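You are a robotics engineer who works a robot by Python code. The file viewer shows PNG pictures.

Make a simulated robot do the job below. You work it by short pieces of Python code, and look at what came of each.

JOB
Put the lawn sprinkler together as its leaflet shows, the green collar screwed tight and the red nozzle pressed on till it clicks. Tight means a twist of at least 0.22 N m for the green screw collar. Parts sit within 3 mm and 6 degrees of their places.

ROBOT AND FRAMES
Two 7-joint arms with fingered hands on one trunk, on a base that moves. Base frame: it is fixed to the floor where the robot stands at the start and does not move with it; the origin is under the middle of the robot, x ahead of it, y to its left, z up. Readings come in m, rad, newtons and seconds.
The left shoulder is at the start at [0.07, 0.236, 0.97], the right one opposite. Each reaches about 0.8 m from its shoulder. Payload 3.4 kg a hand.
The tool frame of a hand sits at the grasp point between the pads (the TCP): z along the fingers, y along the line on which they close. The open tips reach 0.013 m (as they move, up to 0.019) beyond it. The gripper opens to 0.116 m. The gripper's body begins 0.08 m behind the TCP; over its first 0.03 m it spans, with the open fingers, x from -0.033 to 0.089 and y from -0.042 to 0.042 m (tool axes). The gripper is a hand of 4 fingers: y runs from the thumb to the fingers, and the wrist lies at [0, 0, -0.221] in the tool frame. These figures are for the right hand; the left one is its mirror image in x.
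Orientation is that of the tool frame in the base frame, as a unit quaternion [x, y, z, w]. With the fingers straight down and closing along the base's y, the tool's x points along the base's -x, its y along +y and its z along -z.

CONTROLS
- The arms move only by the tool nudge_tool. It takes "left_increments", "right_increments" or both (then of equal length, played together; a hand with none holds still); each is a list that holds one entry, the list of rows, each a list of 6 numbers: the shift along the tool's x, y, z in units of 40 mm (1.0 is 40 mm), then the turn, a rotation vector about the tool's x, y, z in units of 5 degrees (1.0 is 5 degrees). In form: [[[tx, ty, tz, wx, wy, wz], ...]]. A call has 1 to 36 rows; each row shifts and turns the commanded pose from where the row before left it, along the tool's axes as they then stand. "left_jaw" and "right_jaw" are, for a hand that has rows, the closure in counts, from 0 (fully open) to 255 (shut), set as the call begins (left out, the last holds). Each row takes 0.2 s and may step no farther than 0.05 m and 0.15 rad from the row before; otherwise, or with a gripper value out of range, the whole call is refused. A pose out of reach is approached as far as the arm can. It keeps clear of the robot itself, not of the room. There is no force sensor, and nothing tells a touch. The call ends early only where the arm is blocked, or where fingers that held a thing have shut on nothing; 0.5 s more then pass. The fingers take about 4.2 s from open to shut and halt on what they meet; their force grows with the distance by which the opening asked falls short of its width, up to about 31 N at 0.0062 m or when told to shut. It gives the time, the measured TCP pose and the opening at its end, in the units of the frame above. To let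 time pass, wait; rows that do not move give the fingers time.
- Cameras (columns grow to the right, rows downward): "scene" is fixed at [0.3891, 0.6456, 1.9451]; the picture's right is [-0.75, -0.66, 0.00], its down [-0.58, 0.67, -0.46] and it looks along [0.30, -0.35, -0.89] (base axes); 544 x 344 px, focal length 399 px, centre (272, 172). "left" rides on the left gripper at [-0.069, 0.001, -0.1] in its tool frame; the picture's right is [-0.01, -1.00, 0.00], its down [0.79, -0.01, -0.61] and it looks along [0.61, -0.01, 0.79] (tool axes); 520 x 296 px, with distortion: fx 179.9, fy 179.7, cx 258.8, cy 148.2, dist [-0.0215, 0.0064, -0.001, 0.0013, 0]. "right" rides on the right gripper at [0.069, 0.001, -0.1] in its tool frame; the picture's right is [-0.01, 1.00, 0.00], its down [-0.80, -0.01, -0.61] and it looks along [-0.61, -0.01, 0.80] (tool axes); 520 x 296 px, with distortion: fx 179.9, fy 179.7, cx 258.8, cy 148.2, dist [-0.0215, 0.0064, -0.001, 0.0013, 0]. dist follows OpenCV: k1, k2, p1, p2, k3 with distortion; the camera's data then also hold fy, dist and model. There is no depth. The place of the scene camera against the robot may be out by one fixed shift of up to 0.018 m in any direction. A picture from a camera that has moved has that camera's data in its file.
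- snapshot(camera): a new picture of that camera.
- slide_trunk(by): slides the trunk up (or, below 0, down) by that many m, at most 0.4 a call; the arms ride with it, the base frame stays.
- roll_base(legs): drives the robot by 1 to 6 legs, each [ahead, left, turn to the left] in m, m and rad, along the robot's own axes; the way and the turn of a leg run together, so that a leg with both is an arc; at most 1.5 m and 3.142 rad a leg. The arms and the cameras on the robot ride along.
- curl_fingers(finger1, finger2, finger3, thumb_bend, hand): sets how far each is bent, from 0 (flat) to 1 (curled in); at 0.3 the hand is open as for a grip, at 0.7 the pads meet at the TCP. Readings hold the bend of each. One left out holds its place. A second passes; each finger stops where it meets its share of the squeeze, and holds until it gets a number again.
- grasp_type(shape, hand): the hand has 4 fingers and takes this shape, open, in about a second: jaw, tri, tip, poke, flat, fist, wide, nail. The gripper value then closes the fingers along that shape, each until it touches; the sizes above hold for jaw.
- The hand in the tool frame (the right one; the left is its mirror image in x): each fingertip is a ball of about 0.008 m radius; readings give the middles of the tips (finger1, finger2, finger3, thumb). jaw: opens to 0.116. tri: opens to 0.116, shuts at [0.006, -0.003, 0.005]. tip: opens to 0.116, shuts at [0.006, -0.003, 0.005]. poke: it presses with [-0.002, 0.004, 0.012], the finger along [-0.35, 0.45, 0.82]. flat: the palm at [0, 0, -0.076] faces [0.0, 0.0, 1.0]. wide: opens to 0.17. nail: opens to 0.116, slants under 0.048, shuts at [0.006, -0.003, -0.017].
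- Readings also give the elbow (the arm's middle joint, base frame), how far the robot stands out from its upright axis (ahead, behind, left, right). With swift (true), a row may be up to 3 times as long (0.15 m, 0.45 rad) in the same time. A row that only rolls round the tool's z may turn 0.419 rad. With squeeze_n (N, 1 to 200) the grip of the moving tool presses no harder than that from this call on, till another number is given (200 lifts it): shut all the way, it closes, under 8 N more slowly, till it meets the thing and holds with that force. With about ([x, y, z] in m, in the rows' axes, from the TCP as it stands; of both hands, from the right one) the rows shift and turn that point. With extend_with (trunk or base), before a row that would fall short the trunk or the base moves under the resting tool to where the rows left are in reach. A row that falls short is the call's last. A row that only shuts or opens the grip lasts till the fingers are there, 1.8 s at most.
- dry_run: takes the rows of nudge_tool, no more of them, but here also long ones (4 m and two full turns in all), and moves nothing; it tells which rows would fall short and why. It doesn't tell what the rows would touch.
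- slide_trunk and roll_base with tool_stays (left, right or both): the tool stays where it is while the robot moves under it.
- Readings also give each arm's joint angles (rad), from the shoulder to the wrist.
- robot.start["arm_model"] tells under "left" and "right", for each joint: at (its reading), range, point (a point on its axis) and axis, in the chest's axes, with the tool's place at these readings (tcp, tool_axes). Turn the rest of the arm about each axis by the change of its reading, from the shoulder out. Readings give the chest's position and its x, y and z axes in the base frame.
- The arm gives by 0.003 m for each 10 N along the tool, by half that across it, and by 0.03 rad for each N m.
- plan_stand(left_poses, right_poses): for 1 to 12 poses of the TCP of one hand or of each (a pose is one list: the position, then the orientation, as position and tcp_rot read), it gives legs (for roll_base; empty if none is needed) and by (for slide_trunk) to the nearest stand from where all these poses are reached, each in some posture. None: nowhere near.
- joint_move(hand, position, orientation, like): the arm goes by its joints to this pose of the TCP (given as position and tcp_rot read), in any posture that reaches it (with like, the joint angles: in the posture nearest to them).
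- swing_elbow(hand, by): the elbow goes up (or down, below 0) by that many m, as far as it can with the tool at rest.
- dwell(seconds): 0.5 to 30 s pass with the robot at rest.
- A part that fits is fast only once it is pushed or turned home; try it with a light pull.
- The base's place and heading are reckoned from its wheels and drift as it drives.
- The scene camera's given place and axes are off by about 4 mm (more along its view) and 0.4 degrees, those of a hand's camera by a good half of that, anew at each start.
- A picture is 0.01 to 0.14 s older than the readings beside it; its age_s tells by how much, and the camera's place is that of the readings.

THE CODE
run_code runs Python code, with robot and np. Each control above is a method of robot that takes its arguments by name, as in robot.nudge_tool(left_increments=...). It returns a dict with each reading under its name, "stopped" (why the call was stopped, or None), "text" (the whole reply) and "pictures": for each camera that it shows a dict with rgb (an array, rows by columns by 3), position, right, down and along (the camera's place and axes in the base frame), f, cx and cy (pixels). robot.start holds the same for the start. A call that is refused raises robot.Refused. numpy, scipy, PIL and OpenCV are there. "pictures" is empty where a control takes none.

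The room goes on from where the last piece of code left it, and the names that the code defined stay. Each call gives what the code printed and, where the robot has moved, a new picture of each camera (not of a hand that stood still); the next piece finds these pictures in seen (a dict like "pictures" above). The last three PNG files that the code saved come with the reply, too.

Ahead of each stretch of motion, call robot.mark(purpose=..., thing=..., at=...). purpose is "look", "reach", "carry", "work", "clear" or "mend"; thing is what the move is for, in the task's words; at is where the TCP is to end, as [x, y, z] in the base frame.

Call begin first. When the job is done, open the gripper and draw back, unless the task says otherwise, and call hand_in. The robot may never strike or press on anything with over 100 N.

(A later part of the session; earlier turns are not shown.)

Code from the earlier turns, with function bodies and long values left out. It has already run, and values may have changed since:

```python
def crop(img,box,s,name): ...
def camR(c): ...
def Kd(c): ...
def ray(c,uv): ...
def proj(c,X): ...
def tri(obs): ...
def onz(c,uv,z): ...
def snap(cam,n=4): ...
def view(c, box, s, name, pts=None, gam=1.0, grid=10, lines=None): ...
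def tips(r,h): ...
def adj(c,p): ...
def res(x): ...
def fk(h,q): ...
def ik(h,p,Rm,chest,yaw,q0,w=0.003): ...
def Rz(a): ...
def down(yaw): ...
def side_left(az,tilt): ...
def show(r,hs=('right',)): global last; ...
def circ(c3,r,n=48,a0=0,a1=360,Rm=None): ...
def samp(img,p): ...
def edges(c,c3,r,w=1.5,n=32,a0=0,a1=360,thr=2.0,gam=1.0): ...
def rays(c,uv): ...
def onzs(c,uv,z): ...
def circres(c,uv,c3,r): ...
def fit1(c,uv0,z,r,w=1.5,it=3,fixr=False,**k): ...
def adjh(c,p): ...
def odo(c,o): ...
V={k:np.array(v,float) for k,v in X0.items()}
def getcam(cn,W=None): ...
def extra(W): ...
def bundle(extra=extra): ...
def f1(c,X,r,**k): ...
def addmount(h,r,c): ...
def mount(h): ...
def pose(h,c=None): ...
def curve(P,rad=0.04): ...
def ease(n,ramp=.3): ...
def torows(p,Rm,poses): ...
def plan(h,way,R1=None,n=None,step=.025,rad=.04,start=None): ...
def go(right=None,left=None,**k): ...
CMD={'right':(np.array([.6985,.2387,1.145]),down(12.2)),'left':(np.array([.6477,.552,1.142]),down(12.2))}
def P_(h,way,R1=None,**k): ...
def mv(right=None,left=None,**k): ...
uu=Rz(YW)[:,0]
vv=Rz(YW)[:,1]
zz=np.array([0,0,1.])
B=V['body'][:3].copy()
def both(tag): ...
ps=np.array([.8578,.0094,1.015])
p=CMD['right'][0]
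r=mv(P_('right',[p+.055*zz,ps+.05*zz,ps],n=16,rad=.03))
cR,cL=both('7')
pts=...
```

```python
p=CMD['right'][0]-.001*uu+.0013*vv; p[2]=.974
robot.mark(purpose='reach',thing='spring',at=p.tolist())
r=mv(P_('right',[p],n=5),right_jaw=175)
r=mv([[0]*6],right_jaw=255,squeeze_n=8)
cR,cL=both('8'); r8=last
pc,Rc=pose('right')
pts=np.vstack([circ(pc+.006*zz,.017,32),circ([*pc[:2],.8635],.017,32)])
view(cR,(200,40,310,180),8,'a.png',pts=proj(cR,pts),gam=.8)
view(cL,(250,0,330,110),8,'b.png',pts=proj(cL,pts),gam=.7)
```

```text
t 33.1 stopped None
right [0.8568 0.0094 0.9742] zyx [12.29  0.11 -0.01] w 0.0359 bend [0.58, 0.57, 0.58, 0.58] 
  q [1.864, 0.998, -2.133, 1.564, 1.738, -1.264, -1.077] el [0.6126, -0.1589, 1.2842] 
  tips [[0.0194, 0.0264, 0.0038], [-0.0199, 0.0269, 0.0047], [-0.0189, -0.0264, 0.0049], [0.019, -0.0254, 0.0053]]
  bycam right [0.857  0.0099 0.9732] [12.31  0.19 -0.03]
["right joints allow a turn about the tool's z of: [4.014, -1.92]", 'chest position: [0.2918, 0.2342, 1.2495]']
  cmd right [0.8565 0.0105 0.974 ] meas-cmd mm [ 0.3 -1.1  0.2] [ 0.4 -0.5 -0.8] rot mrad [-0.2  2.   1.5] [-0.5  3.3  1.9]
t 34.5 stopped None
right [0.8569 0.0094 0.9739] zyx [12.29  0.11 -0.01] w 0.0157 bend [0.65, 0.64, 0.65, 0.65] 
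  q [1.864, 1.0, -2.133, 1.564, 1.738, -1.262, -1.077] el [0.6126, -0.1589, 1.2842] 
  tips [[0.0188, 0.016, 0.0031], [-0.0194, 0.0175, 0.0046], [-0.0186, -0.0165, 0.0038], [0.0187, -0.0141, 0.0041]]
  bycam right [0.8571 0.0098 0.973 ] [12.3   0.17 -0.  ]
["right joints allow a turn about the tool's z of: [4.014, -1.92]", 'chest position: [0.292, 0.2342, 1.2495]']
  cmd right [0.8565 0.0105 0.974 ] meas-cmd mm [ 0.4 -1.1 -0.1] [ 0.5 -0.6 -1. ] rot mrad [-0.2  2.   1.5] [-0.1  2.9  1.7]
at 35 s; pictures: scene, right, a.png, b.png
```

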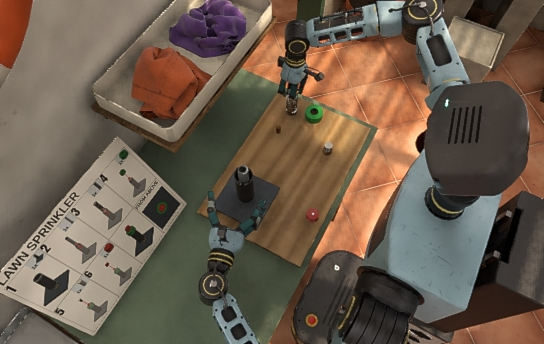

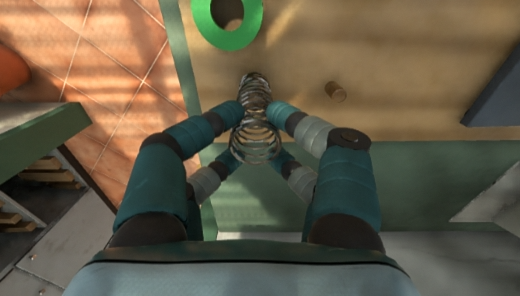

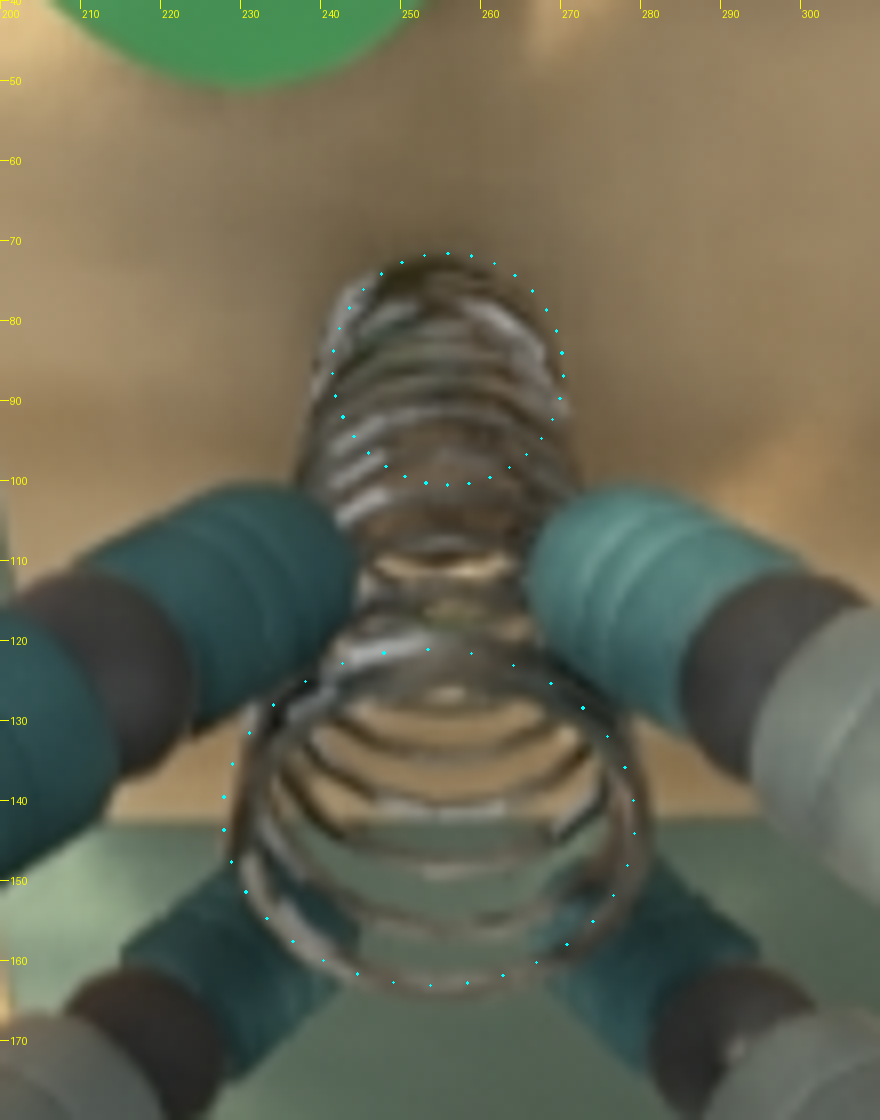

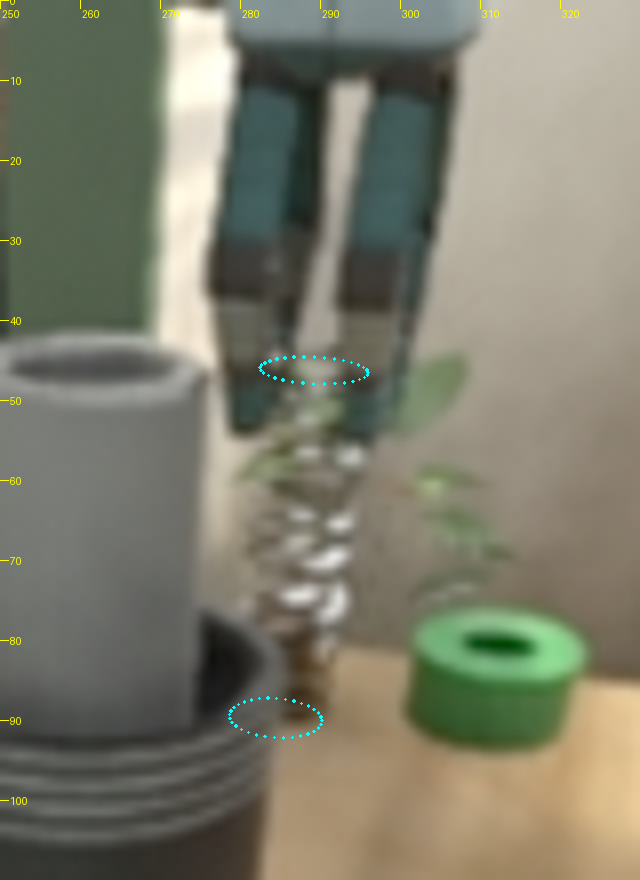

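```python
AX=np.array([.7561,.3404,0])
po=AX+1.174*zz
robot.mark(purpose='carry',thing='spring',at=(AX+1.037*zz).tolist())
p=CMD['right'][0]
r=mv(P_('right',[p+.085*zz,po+.3*(np.r_[p[:2],po[2]]-po)+.025*zz,po+.022*zz,po],n=20,rad=.045))
cR,cL=both('9'); r9=last
pc,Rc=pose('right')
pts=np.vstack([circ(B+.0323*zz,.0129,24),circ([*B[:2],1.064],.017,24),circ([*B[:2],1.08],.017,24),circ(B,.024,24)])
view(cR,(200,40,310,180),8,'a.png',pts=proj(cR,pts),gam=.7)
view(cL,(210,0,310,110),9,'b.png',pts=proj(cL,pts),gam=.7)
```

```text
t 39.9 stopped None
right [0.7559 0.3386 1.1737] zyx [12.29  0.11 -0.01] w 0.0155 bend [0.65, 0.65, 0.65, 0.65] 
  q [2.119, 0.159, -1.848, 1.307, 2.136, -1.555, -0.504] el [0.6407, 0.0525, 1.3853] 
  tips [[0.0188, 0.016, 0.0031], [-0.0191, 0.0164, 0.004], [-0.0186, -0.0165, 0.0038], [0.0187, -0.0141, 0.0041]]
  bycam right [0.7569 0.3397 1.174 ] [12.35  0.08 -0.  ]
["right joints allow a turn about the tool's z of: [3.84, -2.443]", 'chest position: [0.2916, 0.2354, 1.2485]']
  cmd right [0.7561 0.3404 1.174 ] meas-cmd mm [-0.2 -1.8 -0.3] [ 0.8 -0.7  0. ] rot mrad [-0.2  2.   1.5] [-0.1  1.4  2.5]
at 40 s; pictures: scene, right, a.png, b.png
```

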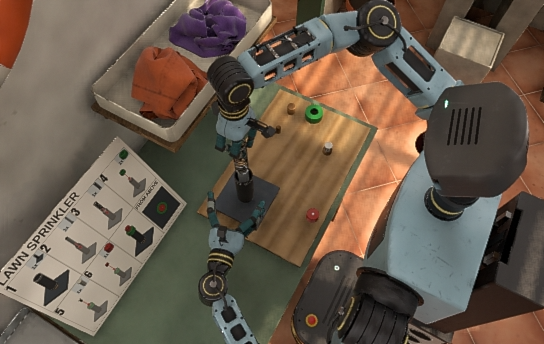

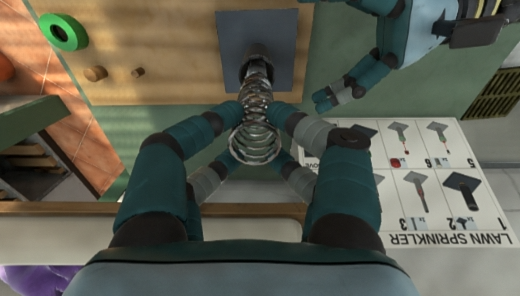

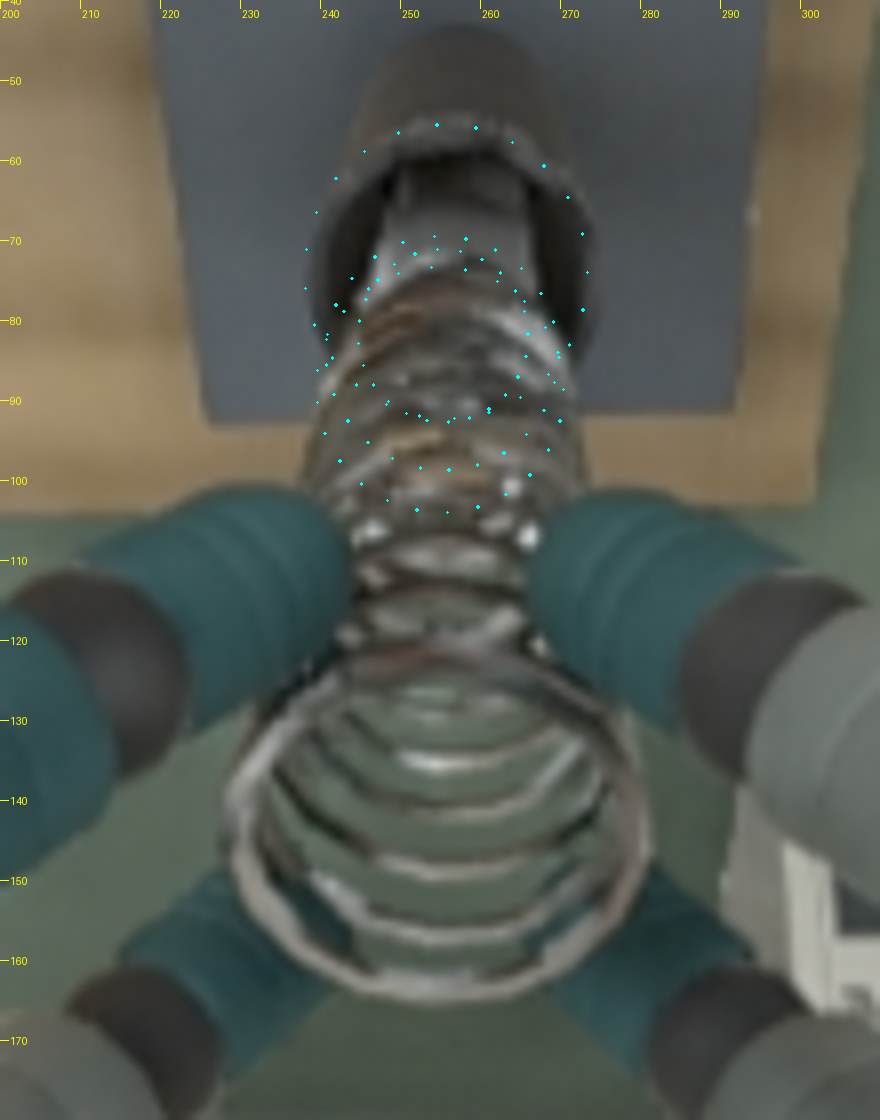

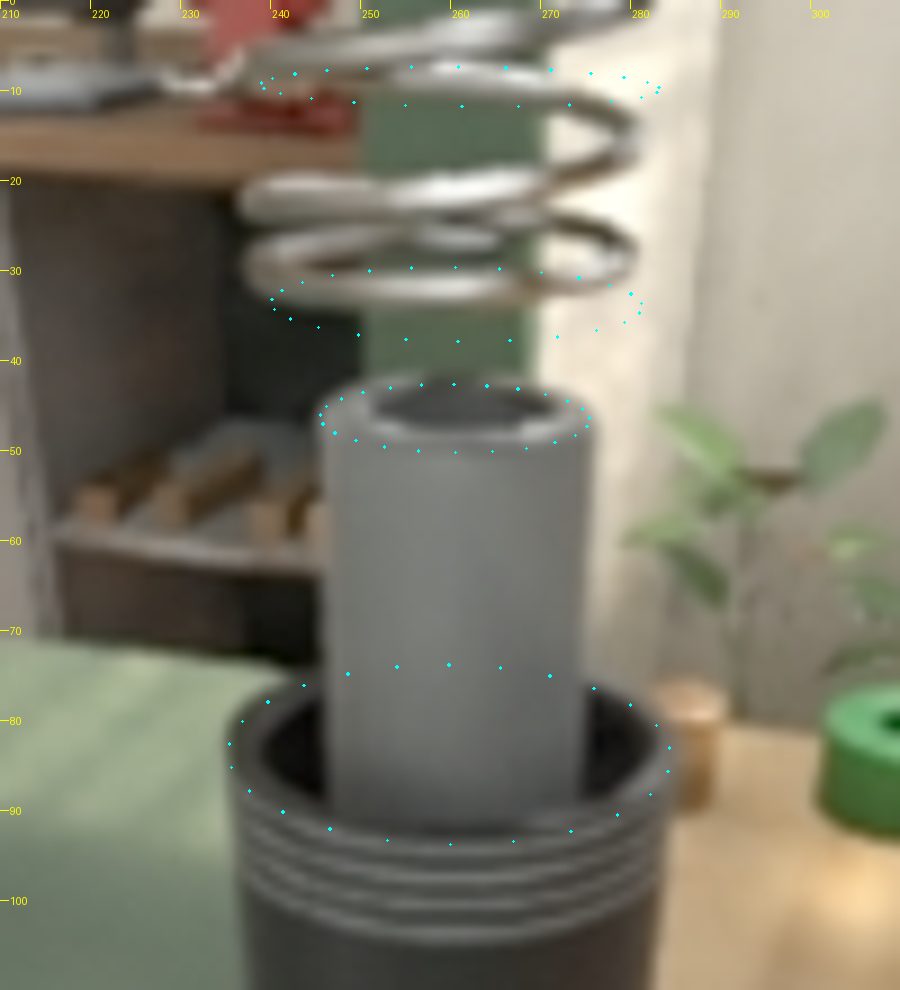

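```python
p=CMD['right'][0]-.0018*uu+.0007*vv
r=mv(P_('right',[p-.006*zz,p-.034*zz],n=7,rad=.003))
cR,cL=both('10')
pts=np.vstack([circ(B+.0323*zz,.0129,24),circ([*B[:2],1.032],.0178,24),circ([*B[:2],1.08],.0178,24),circ(B,.024,24)])
view(cR,(200,40,310,180),8,'a.png',pts=proj(cR,pts),gam=.7)
view(cL,(210,0,310,110),9,'b.png',pts=proj(cL,pts),gam=.7)
```

```text
t 41.9 stopped None
right [0.7542 0.3394 1.1386] zyx [12.29  0.11 -0.01] w 0.0156 bend [0.65, 0.64, 0.65, 0.65] 
  q [2.068, 0.176, -1.868, 1.372, 2.091, -1.491, -0.469] el [0.6506, 0.0463, 1.3716] 
  tips [[0.0188, 0.016, 0.0031], [-0.0191, 0.0164, 0.004], [-0.0186, -0.0165, 0.0038], [0.0187, -0.0141, 0.0041]]
  bycam right [0.7548 0.3393 1.1389] [12.33  0.1  -0.1 ]
["right joints allow a turn about the tool's z of: [3.84, -2.618]", 'chest position: [0.2916, 0.2355, 1.2485]']
  cmd right [0.7542 0.3407 1.14  ] meas-cmd mm [ 0.  -1.3 -1.4] [ 0.6 -1.4 -1.1] rot mrad [-0.2  2.   1.5] [-1.8  1.7  2.3]
at 42 s; pictures: scene, right, a.png, b.png
```

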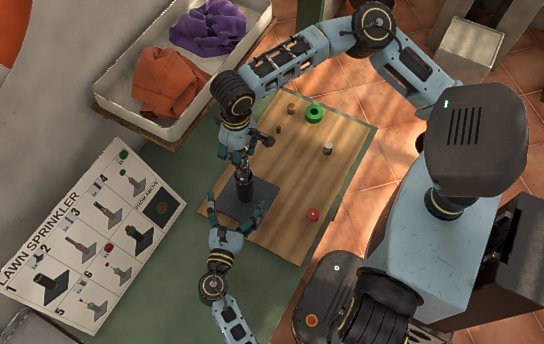

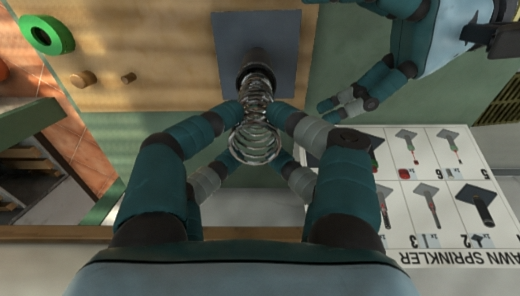

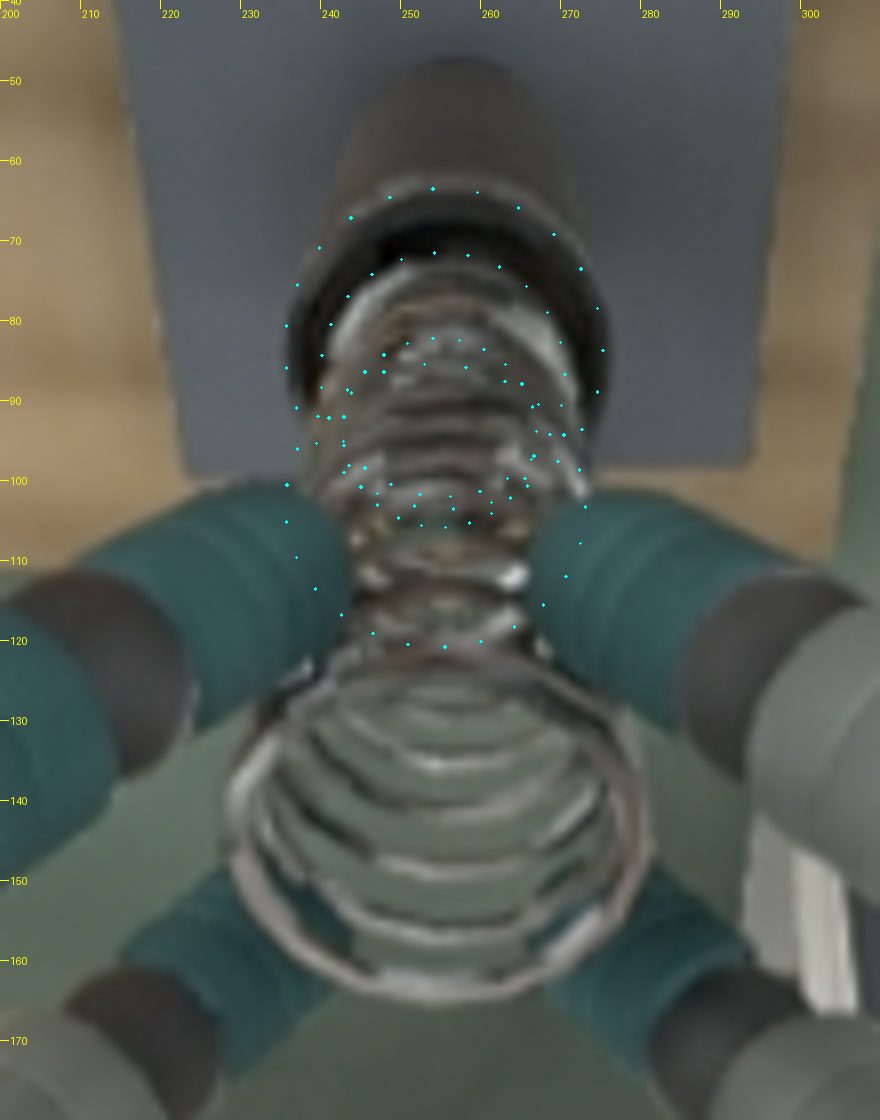

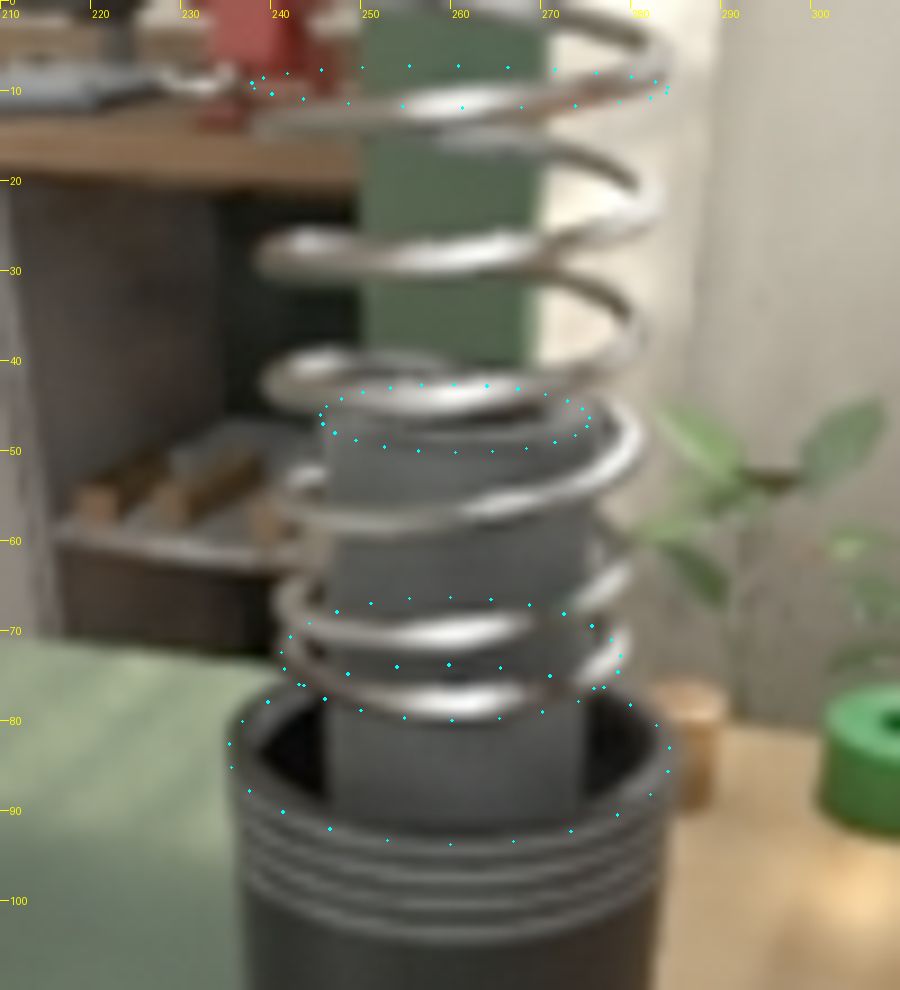

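```python
p=CMD['right'][0]+.0006*uu; p[2]=1.039
r=mv(P_('right',[p],n=9))
cR,cL=both('11')
pts=np.vstack([circ(B+.0323*zz,.0129,24),circ(B,.024,24)])
view(cL,(210,0,310,110),9,'b.png',pts=proj(cL,pts),gam=.7)
```

```text
t 44.3 stopped None
right [0.7552 0.3389 1.0383] zyx [12.29  0.11 -0.01] w 0.0154 bend [0.65, 0.64, 0.65, 0.65] 
  q [1.934, 0.166, -1.99, 1.45, 1.984, -1.285, -0.424] el [0.6646, 0.0543, 1.3374] 
  tips [[0.0188, 0.016, 0.0031], [-0.0191, 0.0164, 0.004], [-0.0186, -0.0165, 0.0038], [0.0187, -0.0141, 0.0041]]
  bycam right [0.7546 0.3393 1.0379] [12.36  0.15 -0.03]
["right joints allow a turn about the tool's z of: [3.84, -2.618]", 'chest position: [0.2916, 0.2356, 1.2488]']
  cmd right [0.7548 0.3408 1.039 ] meas-cmd mm [ 0.4 -1.9 -0.7] [-0.2 -1.5 -1.1] rot mrad [-0.2  2.   1.5] [-0.6  2.7  2.8]
at 44 s; pictures: scene, right, b.png
```

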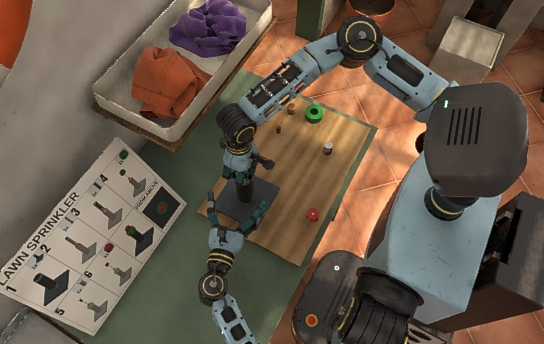

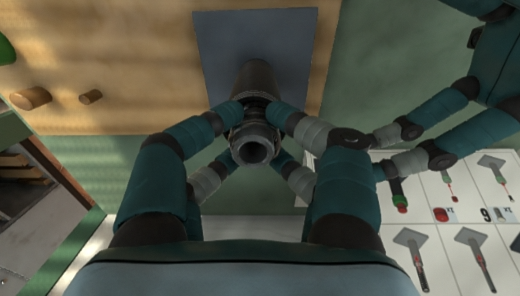

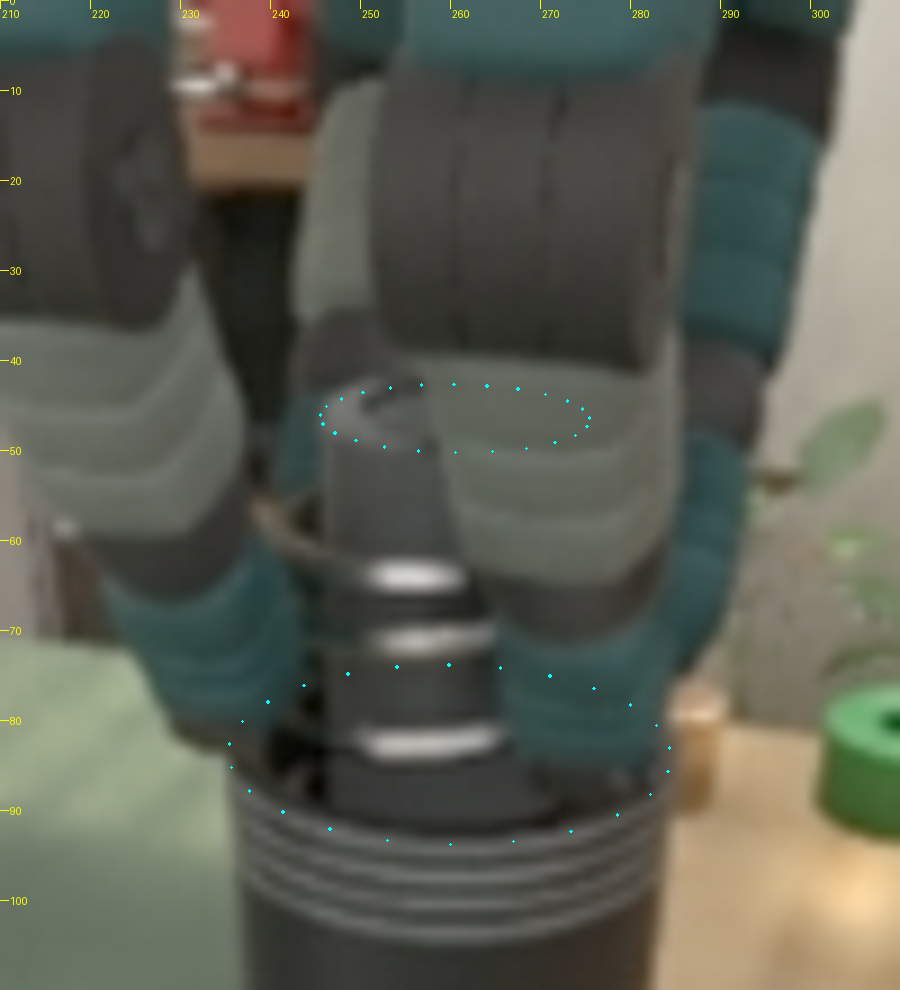

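```python
robot.mark(purpose='clear',thing='spring',at=(CMD['right'][0]+.05*zz).tolist())
r=mv([[0]*6],right_jaw=170)
pcx=np.array([.7897,-.0250,.925])
robot.mark(purpose='reach',thing='green collar',at=[.7897,-.025,.883])
p=CMD['right'][0]
rr=P_('right',[p+.062*zz,p+.062*zz+.2*(np.r_[pcx[:2],p[2]]-p),pcx+.04*zz,pcx],down(55),n=19,rad=.03)
print(robot.dry_run(right_increments=[rr])['text'])
r=mv(rr,right_jaw=80)
cR,cL=both('12'); r12=last
pts=np.vstack([circ(V['collar'][:3],.0133,32),circ(V['collar'][:3],.0294,32),circ([*V['collar'][:2],.8635],.0294,32),circ(B,.021,32),circ(B+.0323*zz,.0129,24)])
view(cR,(200,60,310,170),9,'a.png',pts=proj(cR,pts),gam=.8)
view(cL,(220,20,380,130),7,'b.png',pts=proj(cL,pts),gam=.7)
```

```text
t 45.5 stopped None
right [0.7555 0.3392 1.0379] zyx [12.29  0.11 -0.01] w 0.0388 bend [0.56, 0.56, 0.56, 0.57] 
  q [1.932, 0.164, -1.99, 1.447, 1.984, -1.285, -0.424] el [0.6647, 0.0554, 1.3363] 
  tips [[0.0195, 0.0283, 0.0058], [-0.0192, 0.0285, 0.005], [-0.0193, -0.0282, 0.0048], [0.0188, -0.0277, 0.005]]
  bycam right [0.7549 0.3396 1.0376] [12.34  0.17 -0.04]
["right joints allow a turn about the tool's z of: [3.84, -2.618]", 'chest position: [0.2916, 0.2355, 1.2488]']
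  cmd right [0.7548 0.3408 1.039 ] meas-cmd mm [ 0.7 -1.6 -1.1] [ 0.1 -1.3 -1.4] rot mrad [-0.2  2.   1.5] [-0.7  3.   2.4]
every row is in reach
right fingertips at the last pose, as now bent (base frame): [[0.756, -0.026, 0.919], [0.778, 0.005, 0.919], [0.824, -0.027, 0.919], [0.802, -0.058, 0.919]]
t 50.5 stopped None
right [ 0.7901 -0.0277  0.924 ] zyx [54.87  0.05 -0.15] w 0.0804 bend [0.43, 0.43, 0.43, 0.42] 
  q [1.768, 1.253, -2.122, 1.833, 1.532, -1.206, -1.744] el [0.5683, -0.2046, 1.2554] 
  tips [[0.0194, 0.0472, 0.0056], [-0.0193, 0.0463, 0.0056], [-0.0191, -0.0473, 0.0051], [0.0194, -0.0475, 0.0047]]
  bycam right [ 0.7905 -0.0259  0.9255] [54.82  0.08 -0.23]
["right joints allow a turn about the tool's z of: [4.712, -1.222]", 'chest position: [0.2903, 0.2351, 1.2496]']
  cmd right [ 0.7897 -0.025   0.925 ] meas-cmd mm [ 0.4 -2.7 -1. ] [ 0.8 -0.9  0.5] rot mrad [-2.7  0.9 -2.2] [-4.   1.4 -3.2]
at 50 s; pictures: scene, right, a.png, b.png
```

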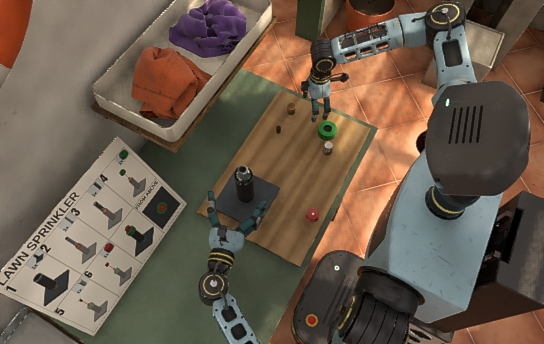

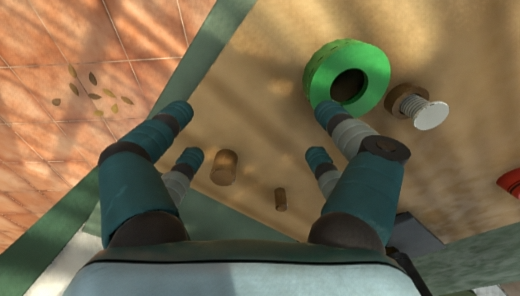

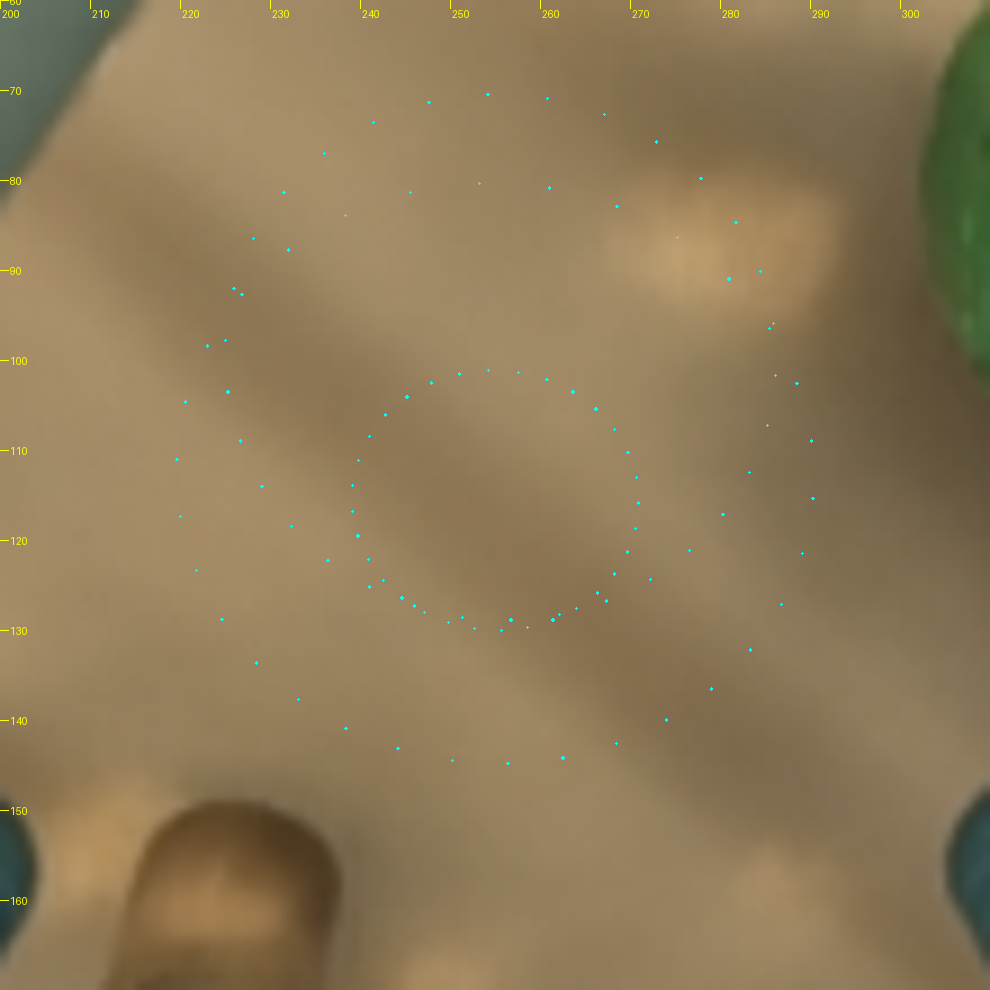

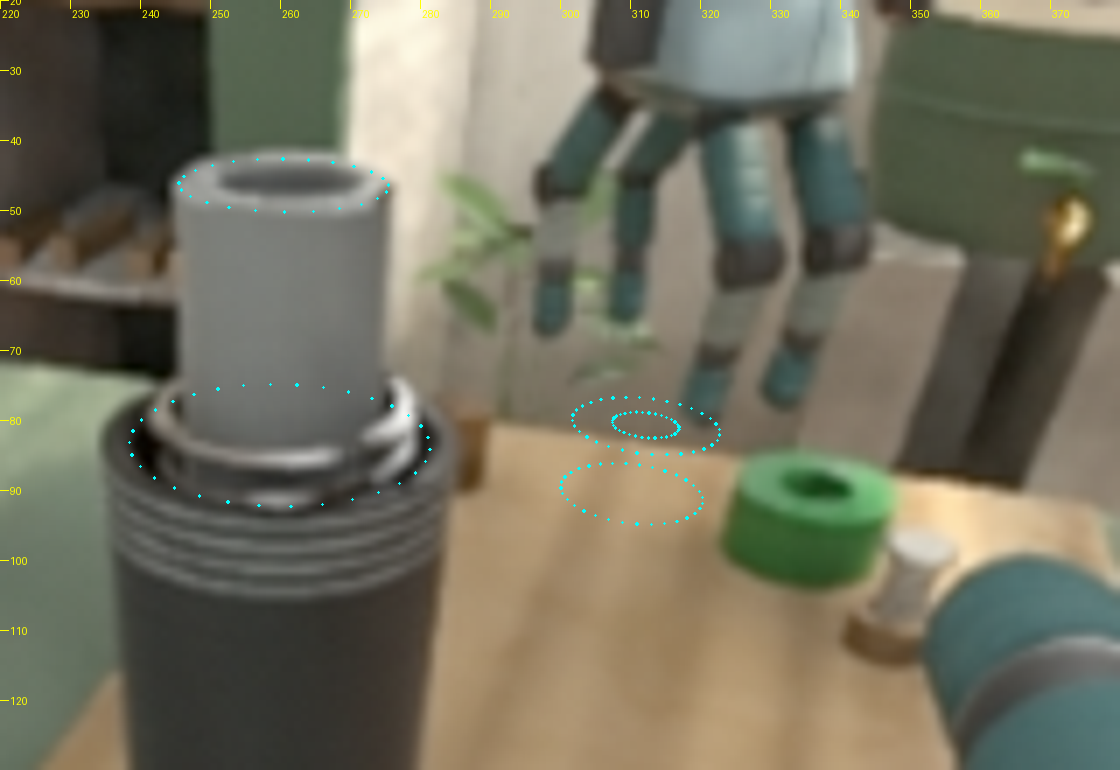

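```python
cS=adj(snap('scene'),V['scene'])
cc,rr_,e=fit1(cR,(348,87),.8924,.0133,w=2.5); print('collar R',cc,rr_,len(e))
print('collar outer R',f1(cR,cc,.0294),'S',f1(cS,cc,.0133),'L',proj(cL,cc))
print('filter R',f1(cR,V['filter'][:3],.0115,w=3),'S',f1(cS,V['filter'][:3],.0115))
print('nozzle',f1(cS,V['nozzle']-[0,0,.003],.019,a0=-150,a1=30))
pts=np.vstack([circ(cc,.0133,32),circ(cc,.0294,32),circ([*cc[:2],.8635],.0294,32),circ(V['filter'][:3],.0115,24),circ([*V['filter'][:2],.876],.0078,16),circ([*V['filter'][:2],.8635],.015,24)])
view(cR,(290,25,460,150),7,'a.png',pts=proj(cR,pts),gam=.8)
view(cS,(190,70,390,275),5,'b.png')
```

```text
collar R [ 0.7182 -0.0039  0.8924] 0.013911712224789027 28
collar outer R (array([ 0.7181, -0.004 ,  0.8924]), np.float64(0.0293), 26) S (array([ 0.7172, -0.0028,  0.8924]), np.float64(0.0133), 32) L [[336.3041  89.2771]]
filter R (array([0.6751, 0.0501, 0.9024]), np.float64(0.0122), 25) S (array([0.6749, 0.0503, 0.9024]), np.float64(0.0125), 31)
nozzle (array([0.5729, 0.2552, 0.8853]), np.float64(0.0186), 30)
at 50 s; pictures: a.png, b.png
```

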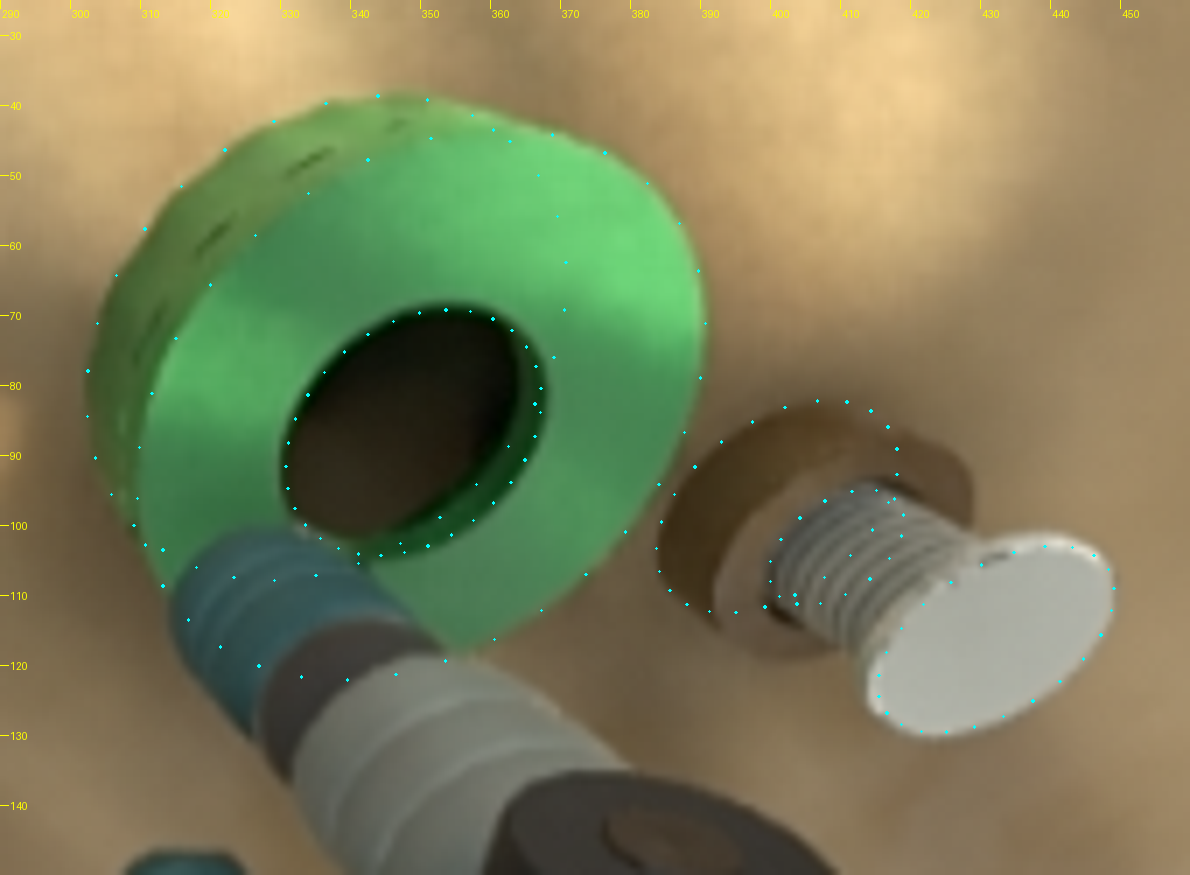

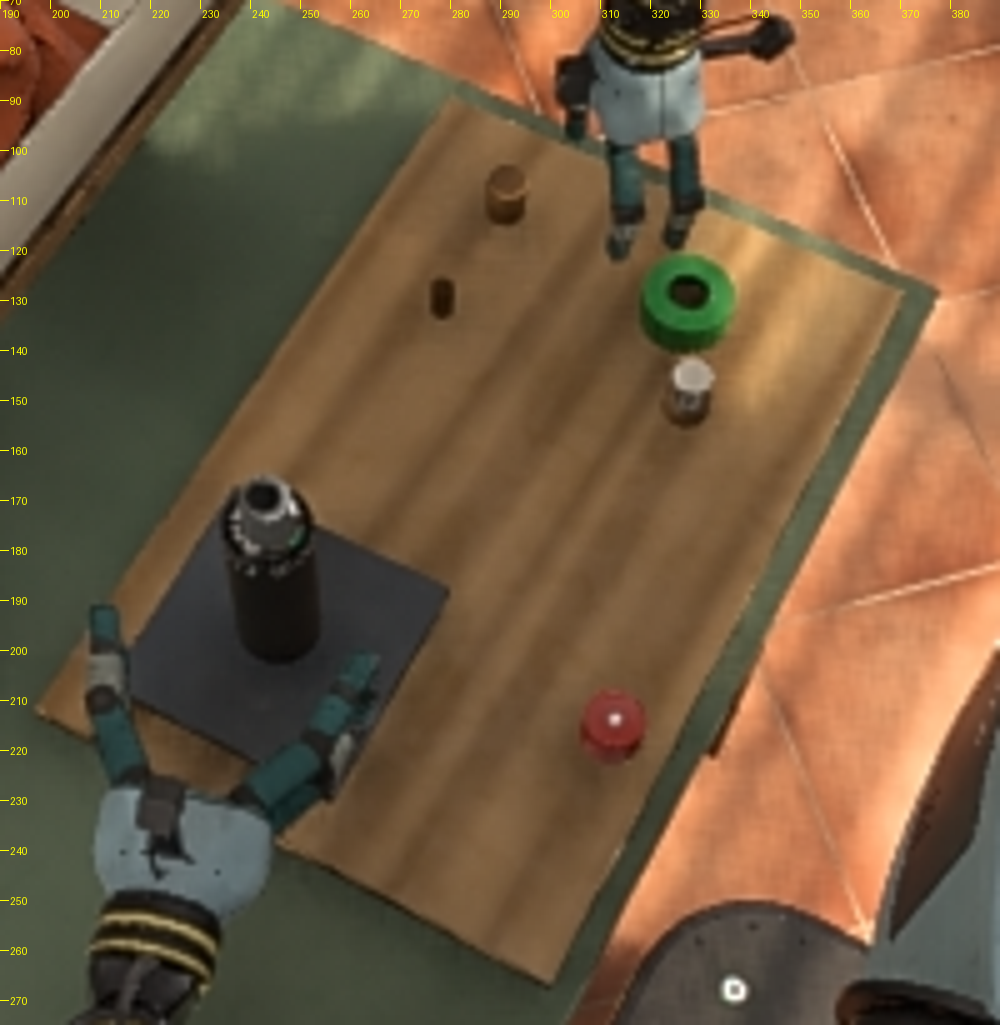

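```python
pcx=np.array([.7176,-.0028,.925])
robot.mark(purpose='reach',thing='green collar',at=[.7176,-.0028,.884])
p=CMD['right'][0]
rr=P_('right',[(p+pcx)/2+.012*zz,pcx],down(115),n=11,rad=.04)
print(robot.dry_run(right_increments=[rr])['text'])
r=mv(rr)
cR,cL=both('13'); r13=last; pc,Rc=pose('right')
c2,r_,n_=f1(cR,cc,.0293,w=3); inT=Rc.T@(c2-pc); print(c2,r_,n_,inT)
pts=np.vstack([circ(c2,.0139,32),circ(c2,.0293,32),circ([*c2[:2],.8635],.0294,32)])
view(cR,(200,60,310,170),9,'a.png',pts=proj(cR,pts),gam=.8)
```

```text
every row is in reach
right fingertips at the last pose, as now bent (base frame): [[0.682, -0.042, 0.919], [0.667, -0.007, 0.919], [0.752, 0.033, 0.919], [0.769, -0.001, 0.919]]
t 53.1 stopped None
right [ 0.7181 -0.004   0.923 ] zyx [115.07   0.06  -0.1 ] w 0.0804 bend [0.43, 0.43, 0.43, 0.42] 
  q [1.731, 1.401, -2.098, 2.147, 1.386, -1.248, -2.595] el [0.5334, -0.2266, 1.2499] 
  tips [[0.0194, 0.0472, 0.0056], [-0.0193, 0.0463, 0.0056], [-0.0191, -0.0473, 0.0051], [0.0194, -0.0475, 0.0047]]
  bycam right [ 0.718  -0.0013  0.9239] [114.98   0.01   0.  ]
["right joints allow a turn about the tool's z of: [5.585, -0.349]", 'chest position: [0.29, 0.2351, 1.2496]']
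  cmd right [ 0.7176 -0.0028  0.925 ] meas-cmd mm [ 0.5 -1.2 -2. ] [ 0.4  1.5 -1.1] rot mrad [-1.7  1.1  1.2] [ 0.   0.2 -0.3]
[ 0.7167 -0.0032  0.8924] 0.0292 29 [0.0012 0.0019 0.0315]
at 53 s; pictures: scene, right, a.png
```

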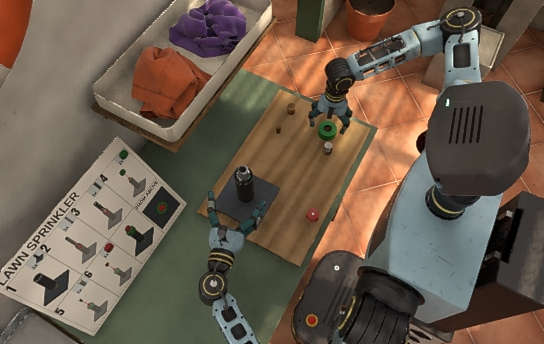

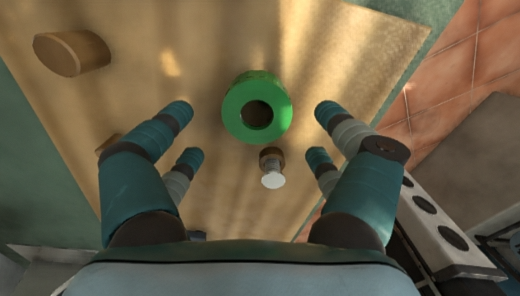

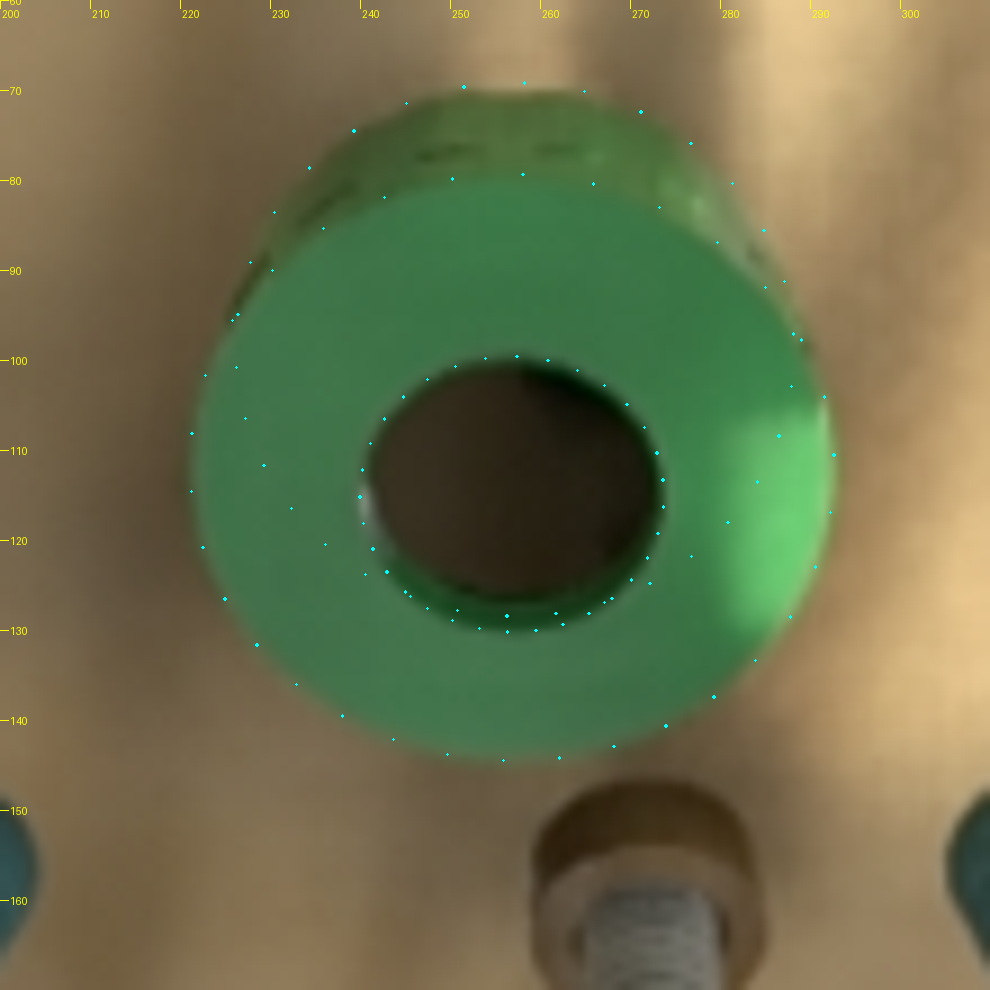

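```python
p=CMD['right'][0]+CMD['right'][1]@np.array([.001,.0013,0]); p[2]=.885
r=mv(P_('right',[p],n=5),right_jaw=115)
cR,cL=both('14'); pc,Rc=pose('right')
c3,r_,n_=f1(cR,c2,.0139,w=3); inT=Rc.T@(c3-pc); print(c3,r_,n_,inT)
if n_>20 and np.linalg.norm(inT[:2])<.003:
    r=mv([[0]*6],right_jaw=255,squeeze_n=14)
    cR,cL=both('15'); pc,Rc=pose('right')
    c3,r_,n_=f1(cR,c2,.0139,w=3); inT=Rc.T@(c3-pc); print(c3,r_,n_,inT)
pts=np.vstack([circ(c3,.0139,32),circ(c3,.0293,32),circ([*c3[:2],.8635],.0294,32)])
view(cR,(190,70,320,190),8,'a.png',pts=proj(cR,pts),gam=.8)
```

```text
t 54.5 stopped None
right [ 0.7175 -0.0053  0.8843] zyx [114.91   0.06  -0.1 ] w 0.0636 bend [0.48, 0.49, 0.48, 0.48] 
  q [1.641, 1.354, -2.133, 2.089, 1.325, -1.138, -2.578] el [0.5432, -0.2168, 1.2416] 
  tips [[0.0186, 0.04, 0.0052], [-0.0186, 0.0394, 0.0048], [-0.0191, -0.0398, 0.0047], [0.0188, -0.0395, 0.0051]]
  bycam right [ 0.7175 -0.0051  0.8842] [114.98   0.18  -0.03]
["right joints allow a turn about the tool's z of: [5.585, -0.349]", 'chest position: [0.29, 0.235, 1.2496]']
  cmd right [ 0.7168 -0.0043  0.885 ] meas-cmd mm [ 0.7 -1.  -0.7] [ 0.6 -0.8 -0.8] rot mrad [-1.7  1.1 -1.6] [-0.6  3.1 -0.4]
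[ 0.7177 -0.0051  0.8924] 0.0137 32 [ 0.0001 -0.0002 -0.0082]
t 56.0 stopped None
right [ 0.7176 -0.0054  0.8842] zyx [114.91   0.1    0.06] w 0.0423 bend [0.56, 0.55, 0.56, 0.55] 
  q [1.641, 1.354, -2.133, 2.089, 1.323, -1.136, -2.578] el [0.5432, -0.2168, 1.2416] 
  tips [[0.0189, 0.0291, 0.0048], [-0.0187, 0.0296, 0.0055], [-0.0186, -0.0297, 0.0038], [0.0192, -0.0295, 0.0041]]
  bycam right [ 0.7175 -0.0051  0.8841] [114.97   0.15  -0.  ]
["right joints allow a turn about the tool's z of: [5.585, -0.349]", 'chest position: [0.2901, 0.235, 1.2496]']
  cmd right [ 0.7168 -0.0043  0.885 ] meas-cmd mm [ 0.8 -1.1 -0.8] [ 0.7 -0.9 -0.9] rot mrad [ 1.1  1.7 -1.6] [-0.   2.7 -0.4]
[ 0.7167 -0.005   0.8924] 0.0137 32 [-0.0005  0.0007 -0.0083]
at 56 s; pictures: scene, right, a.png
```

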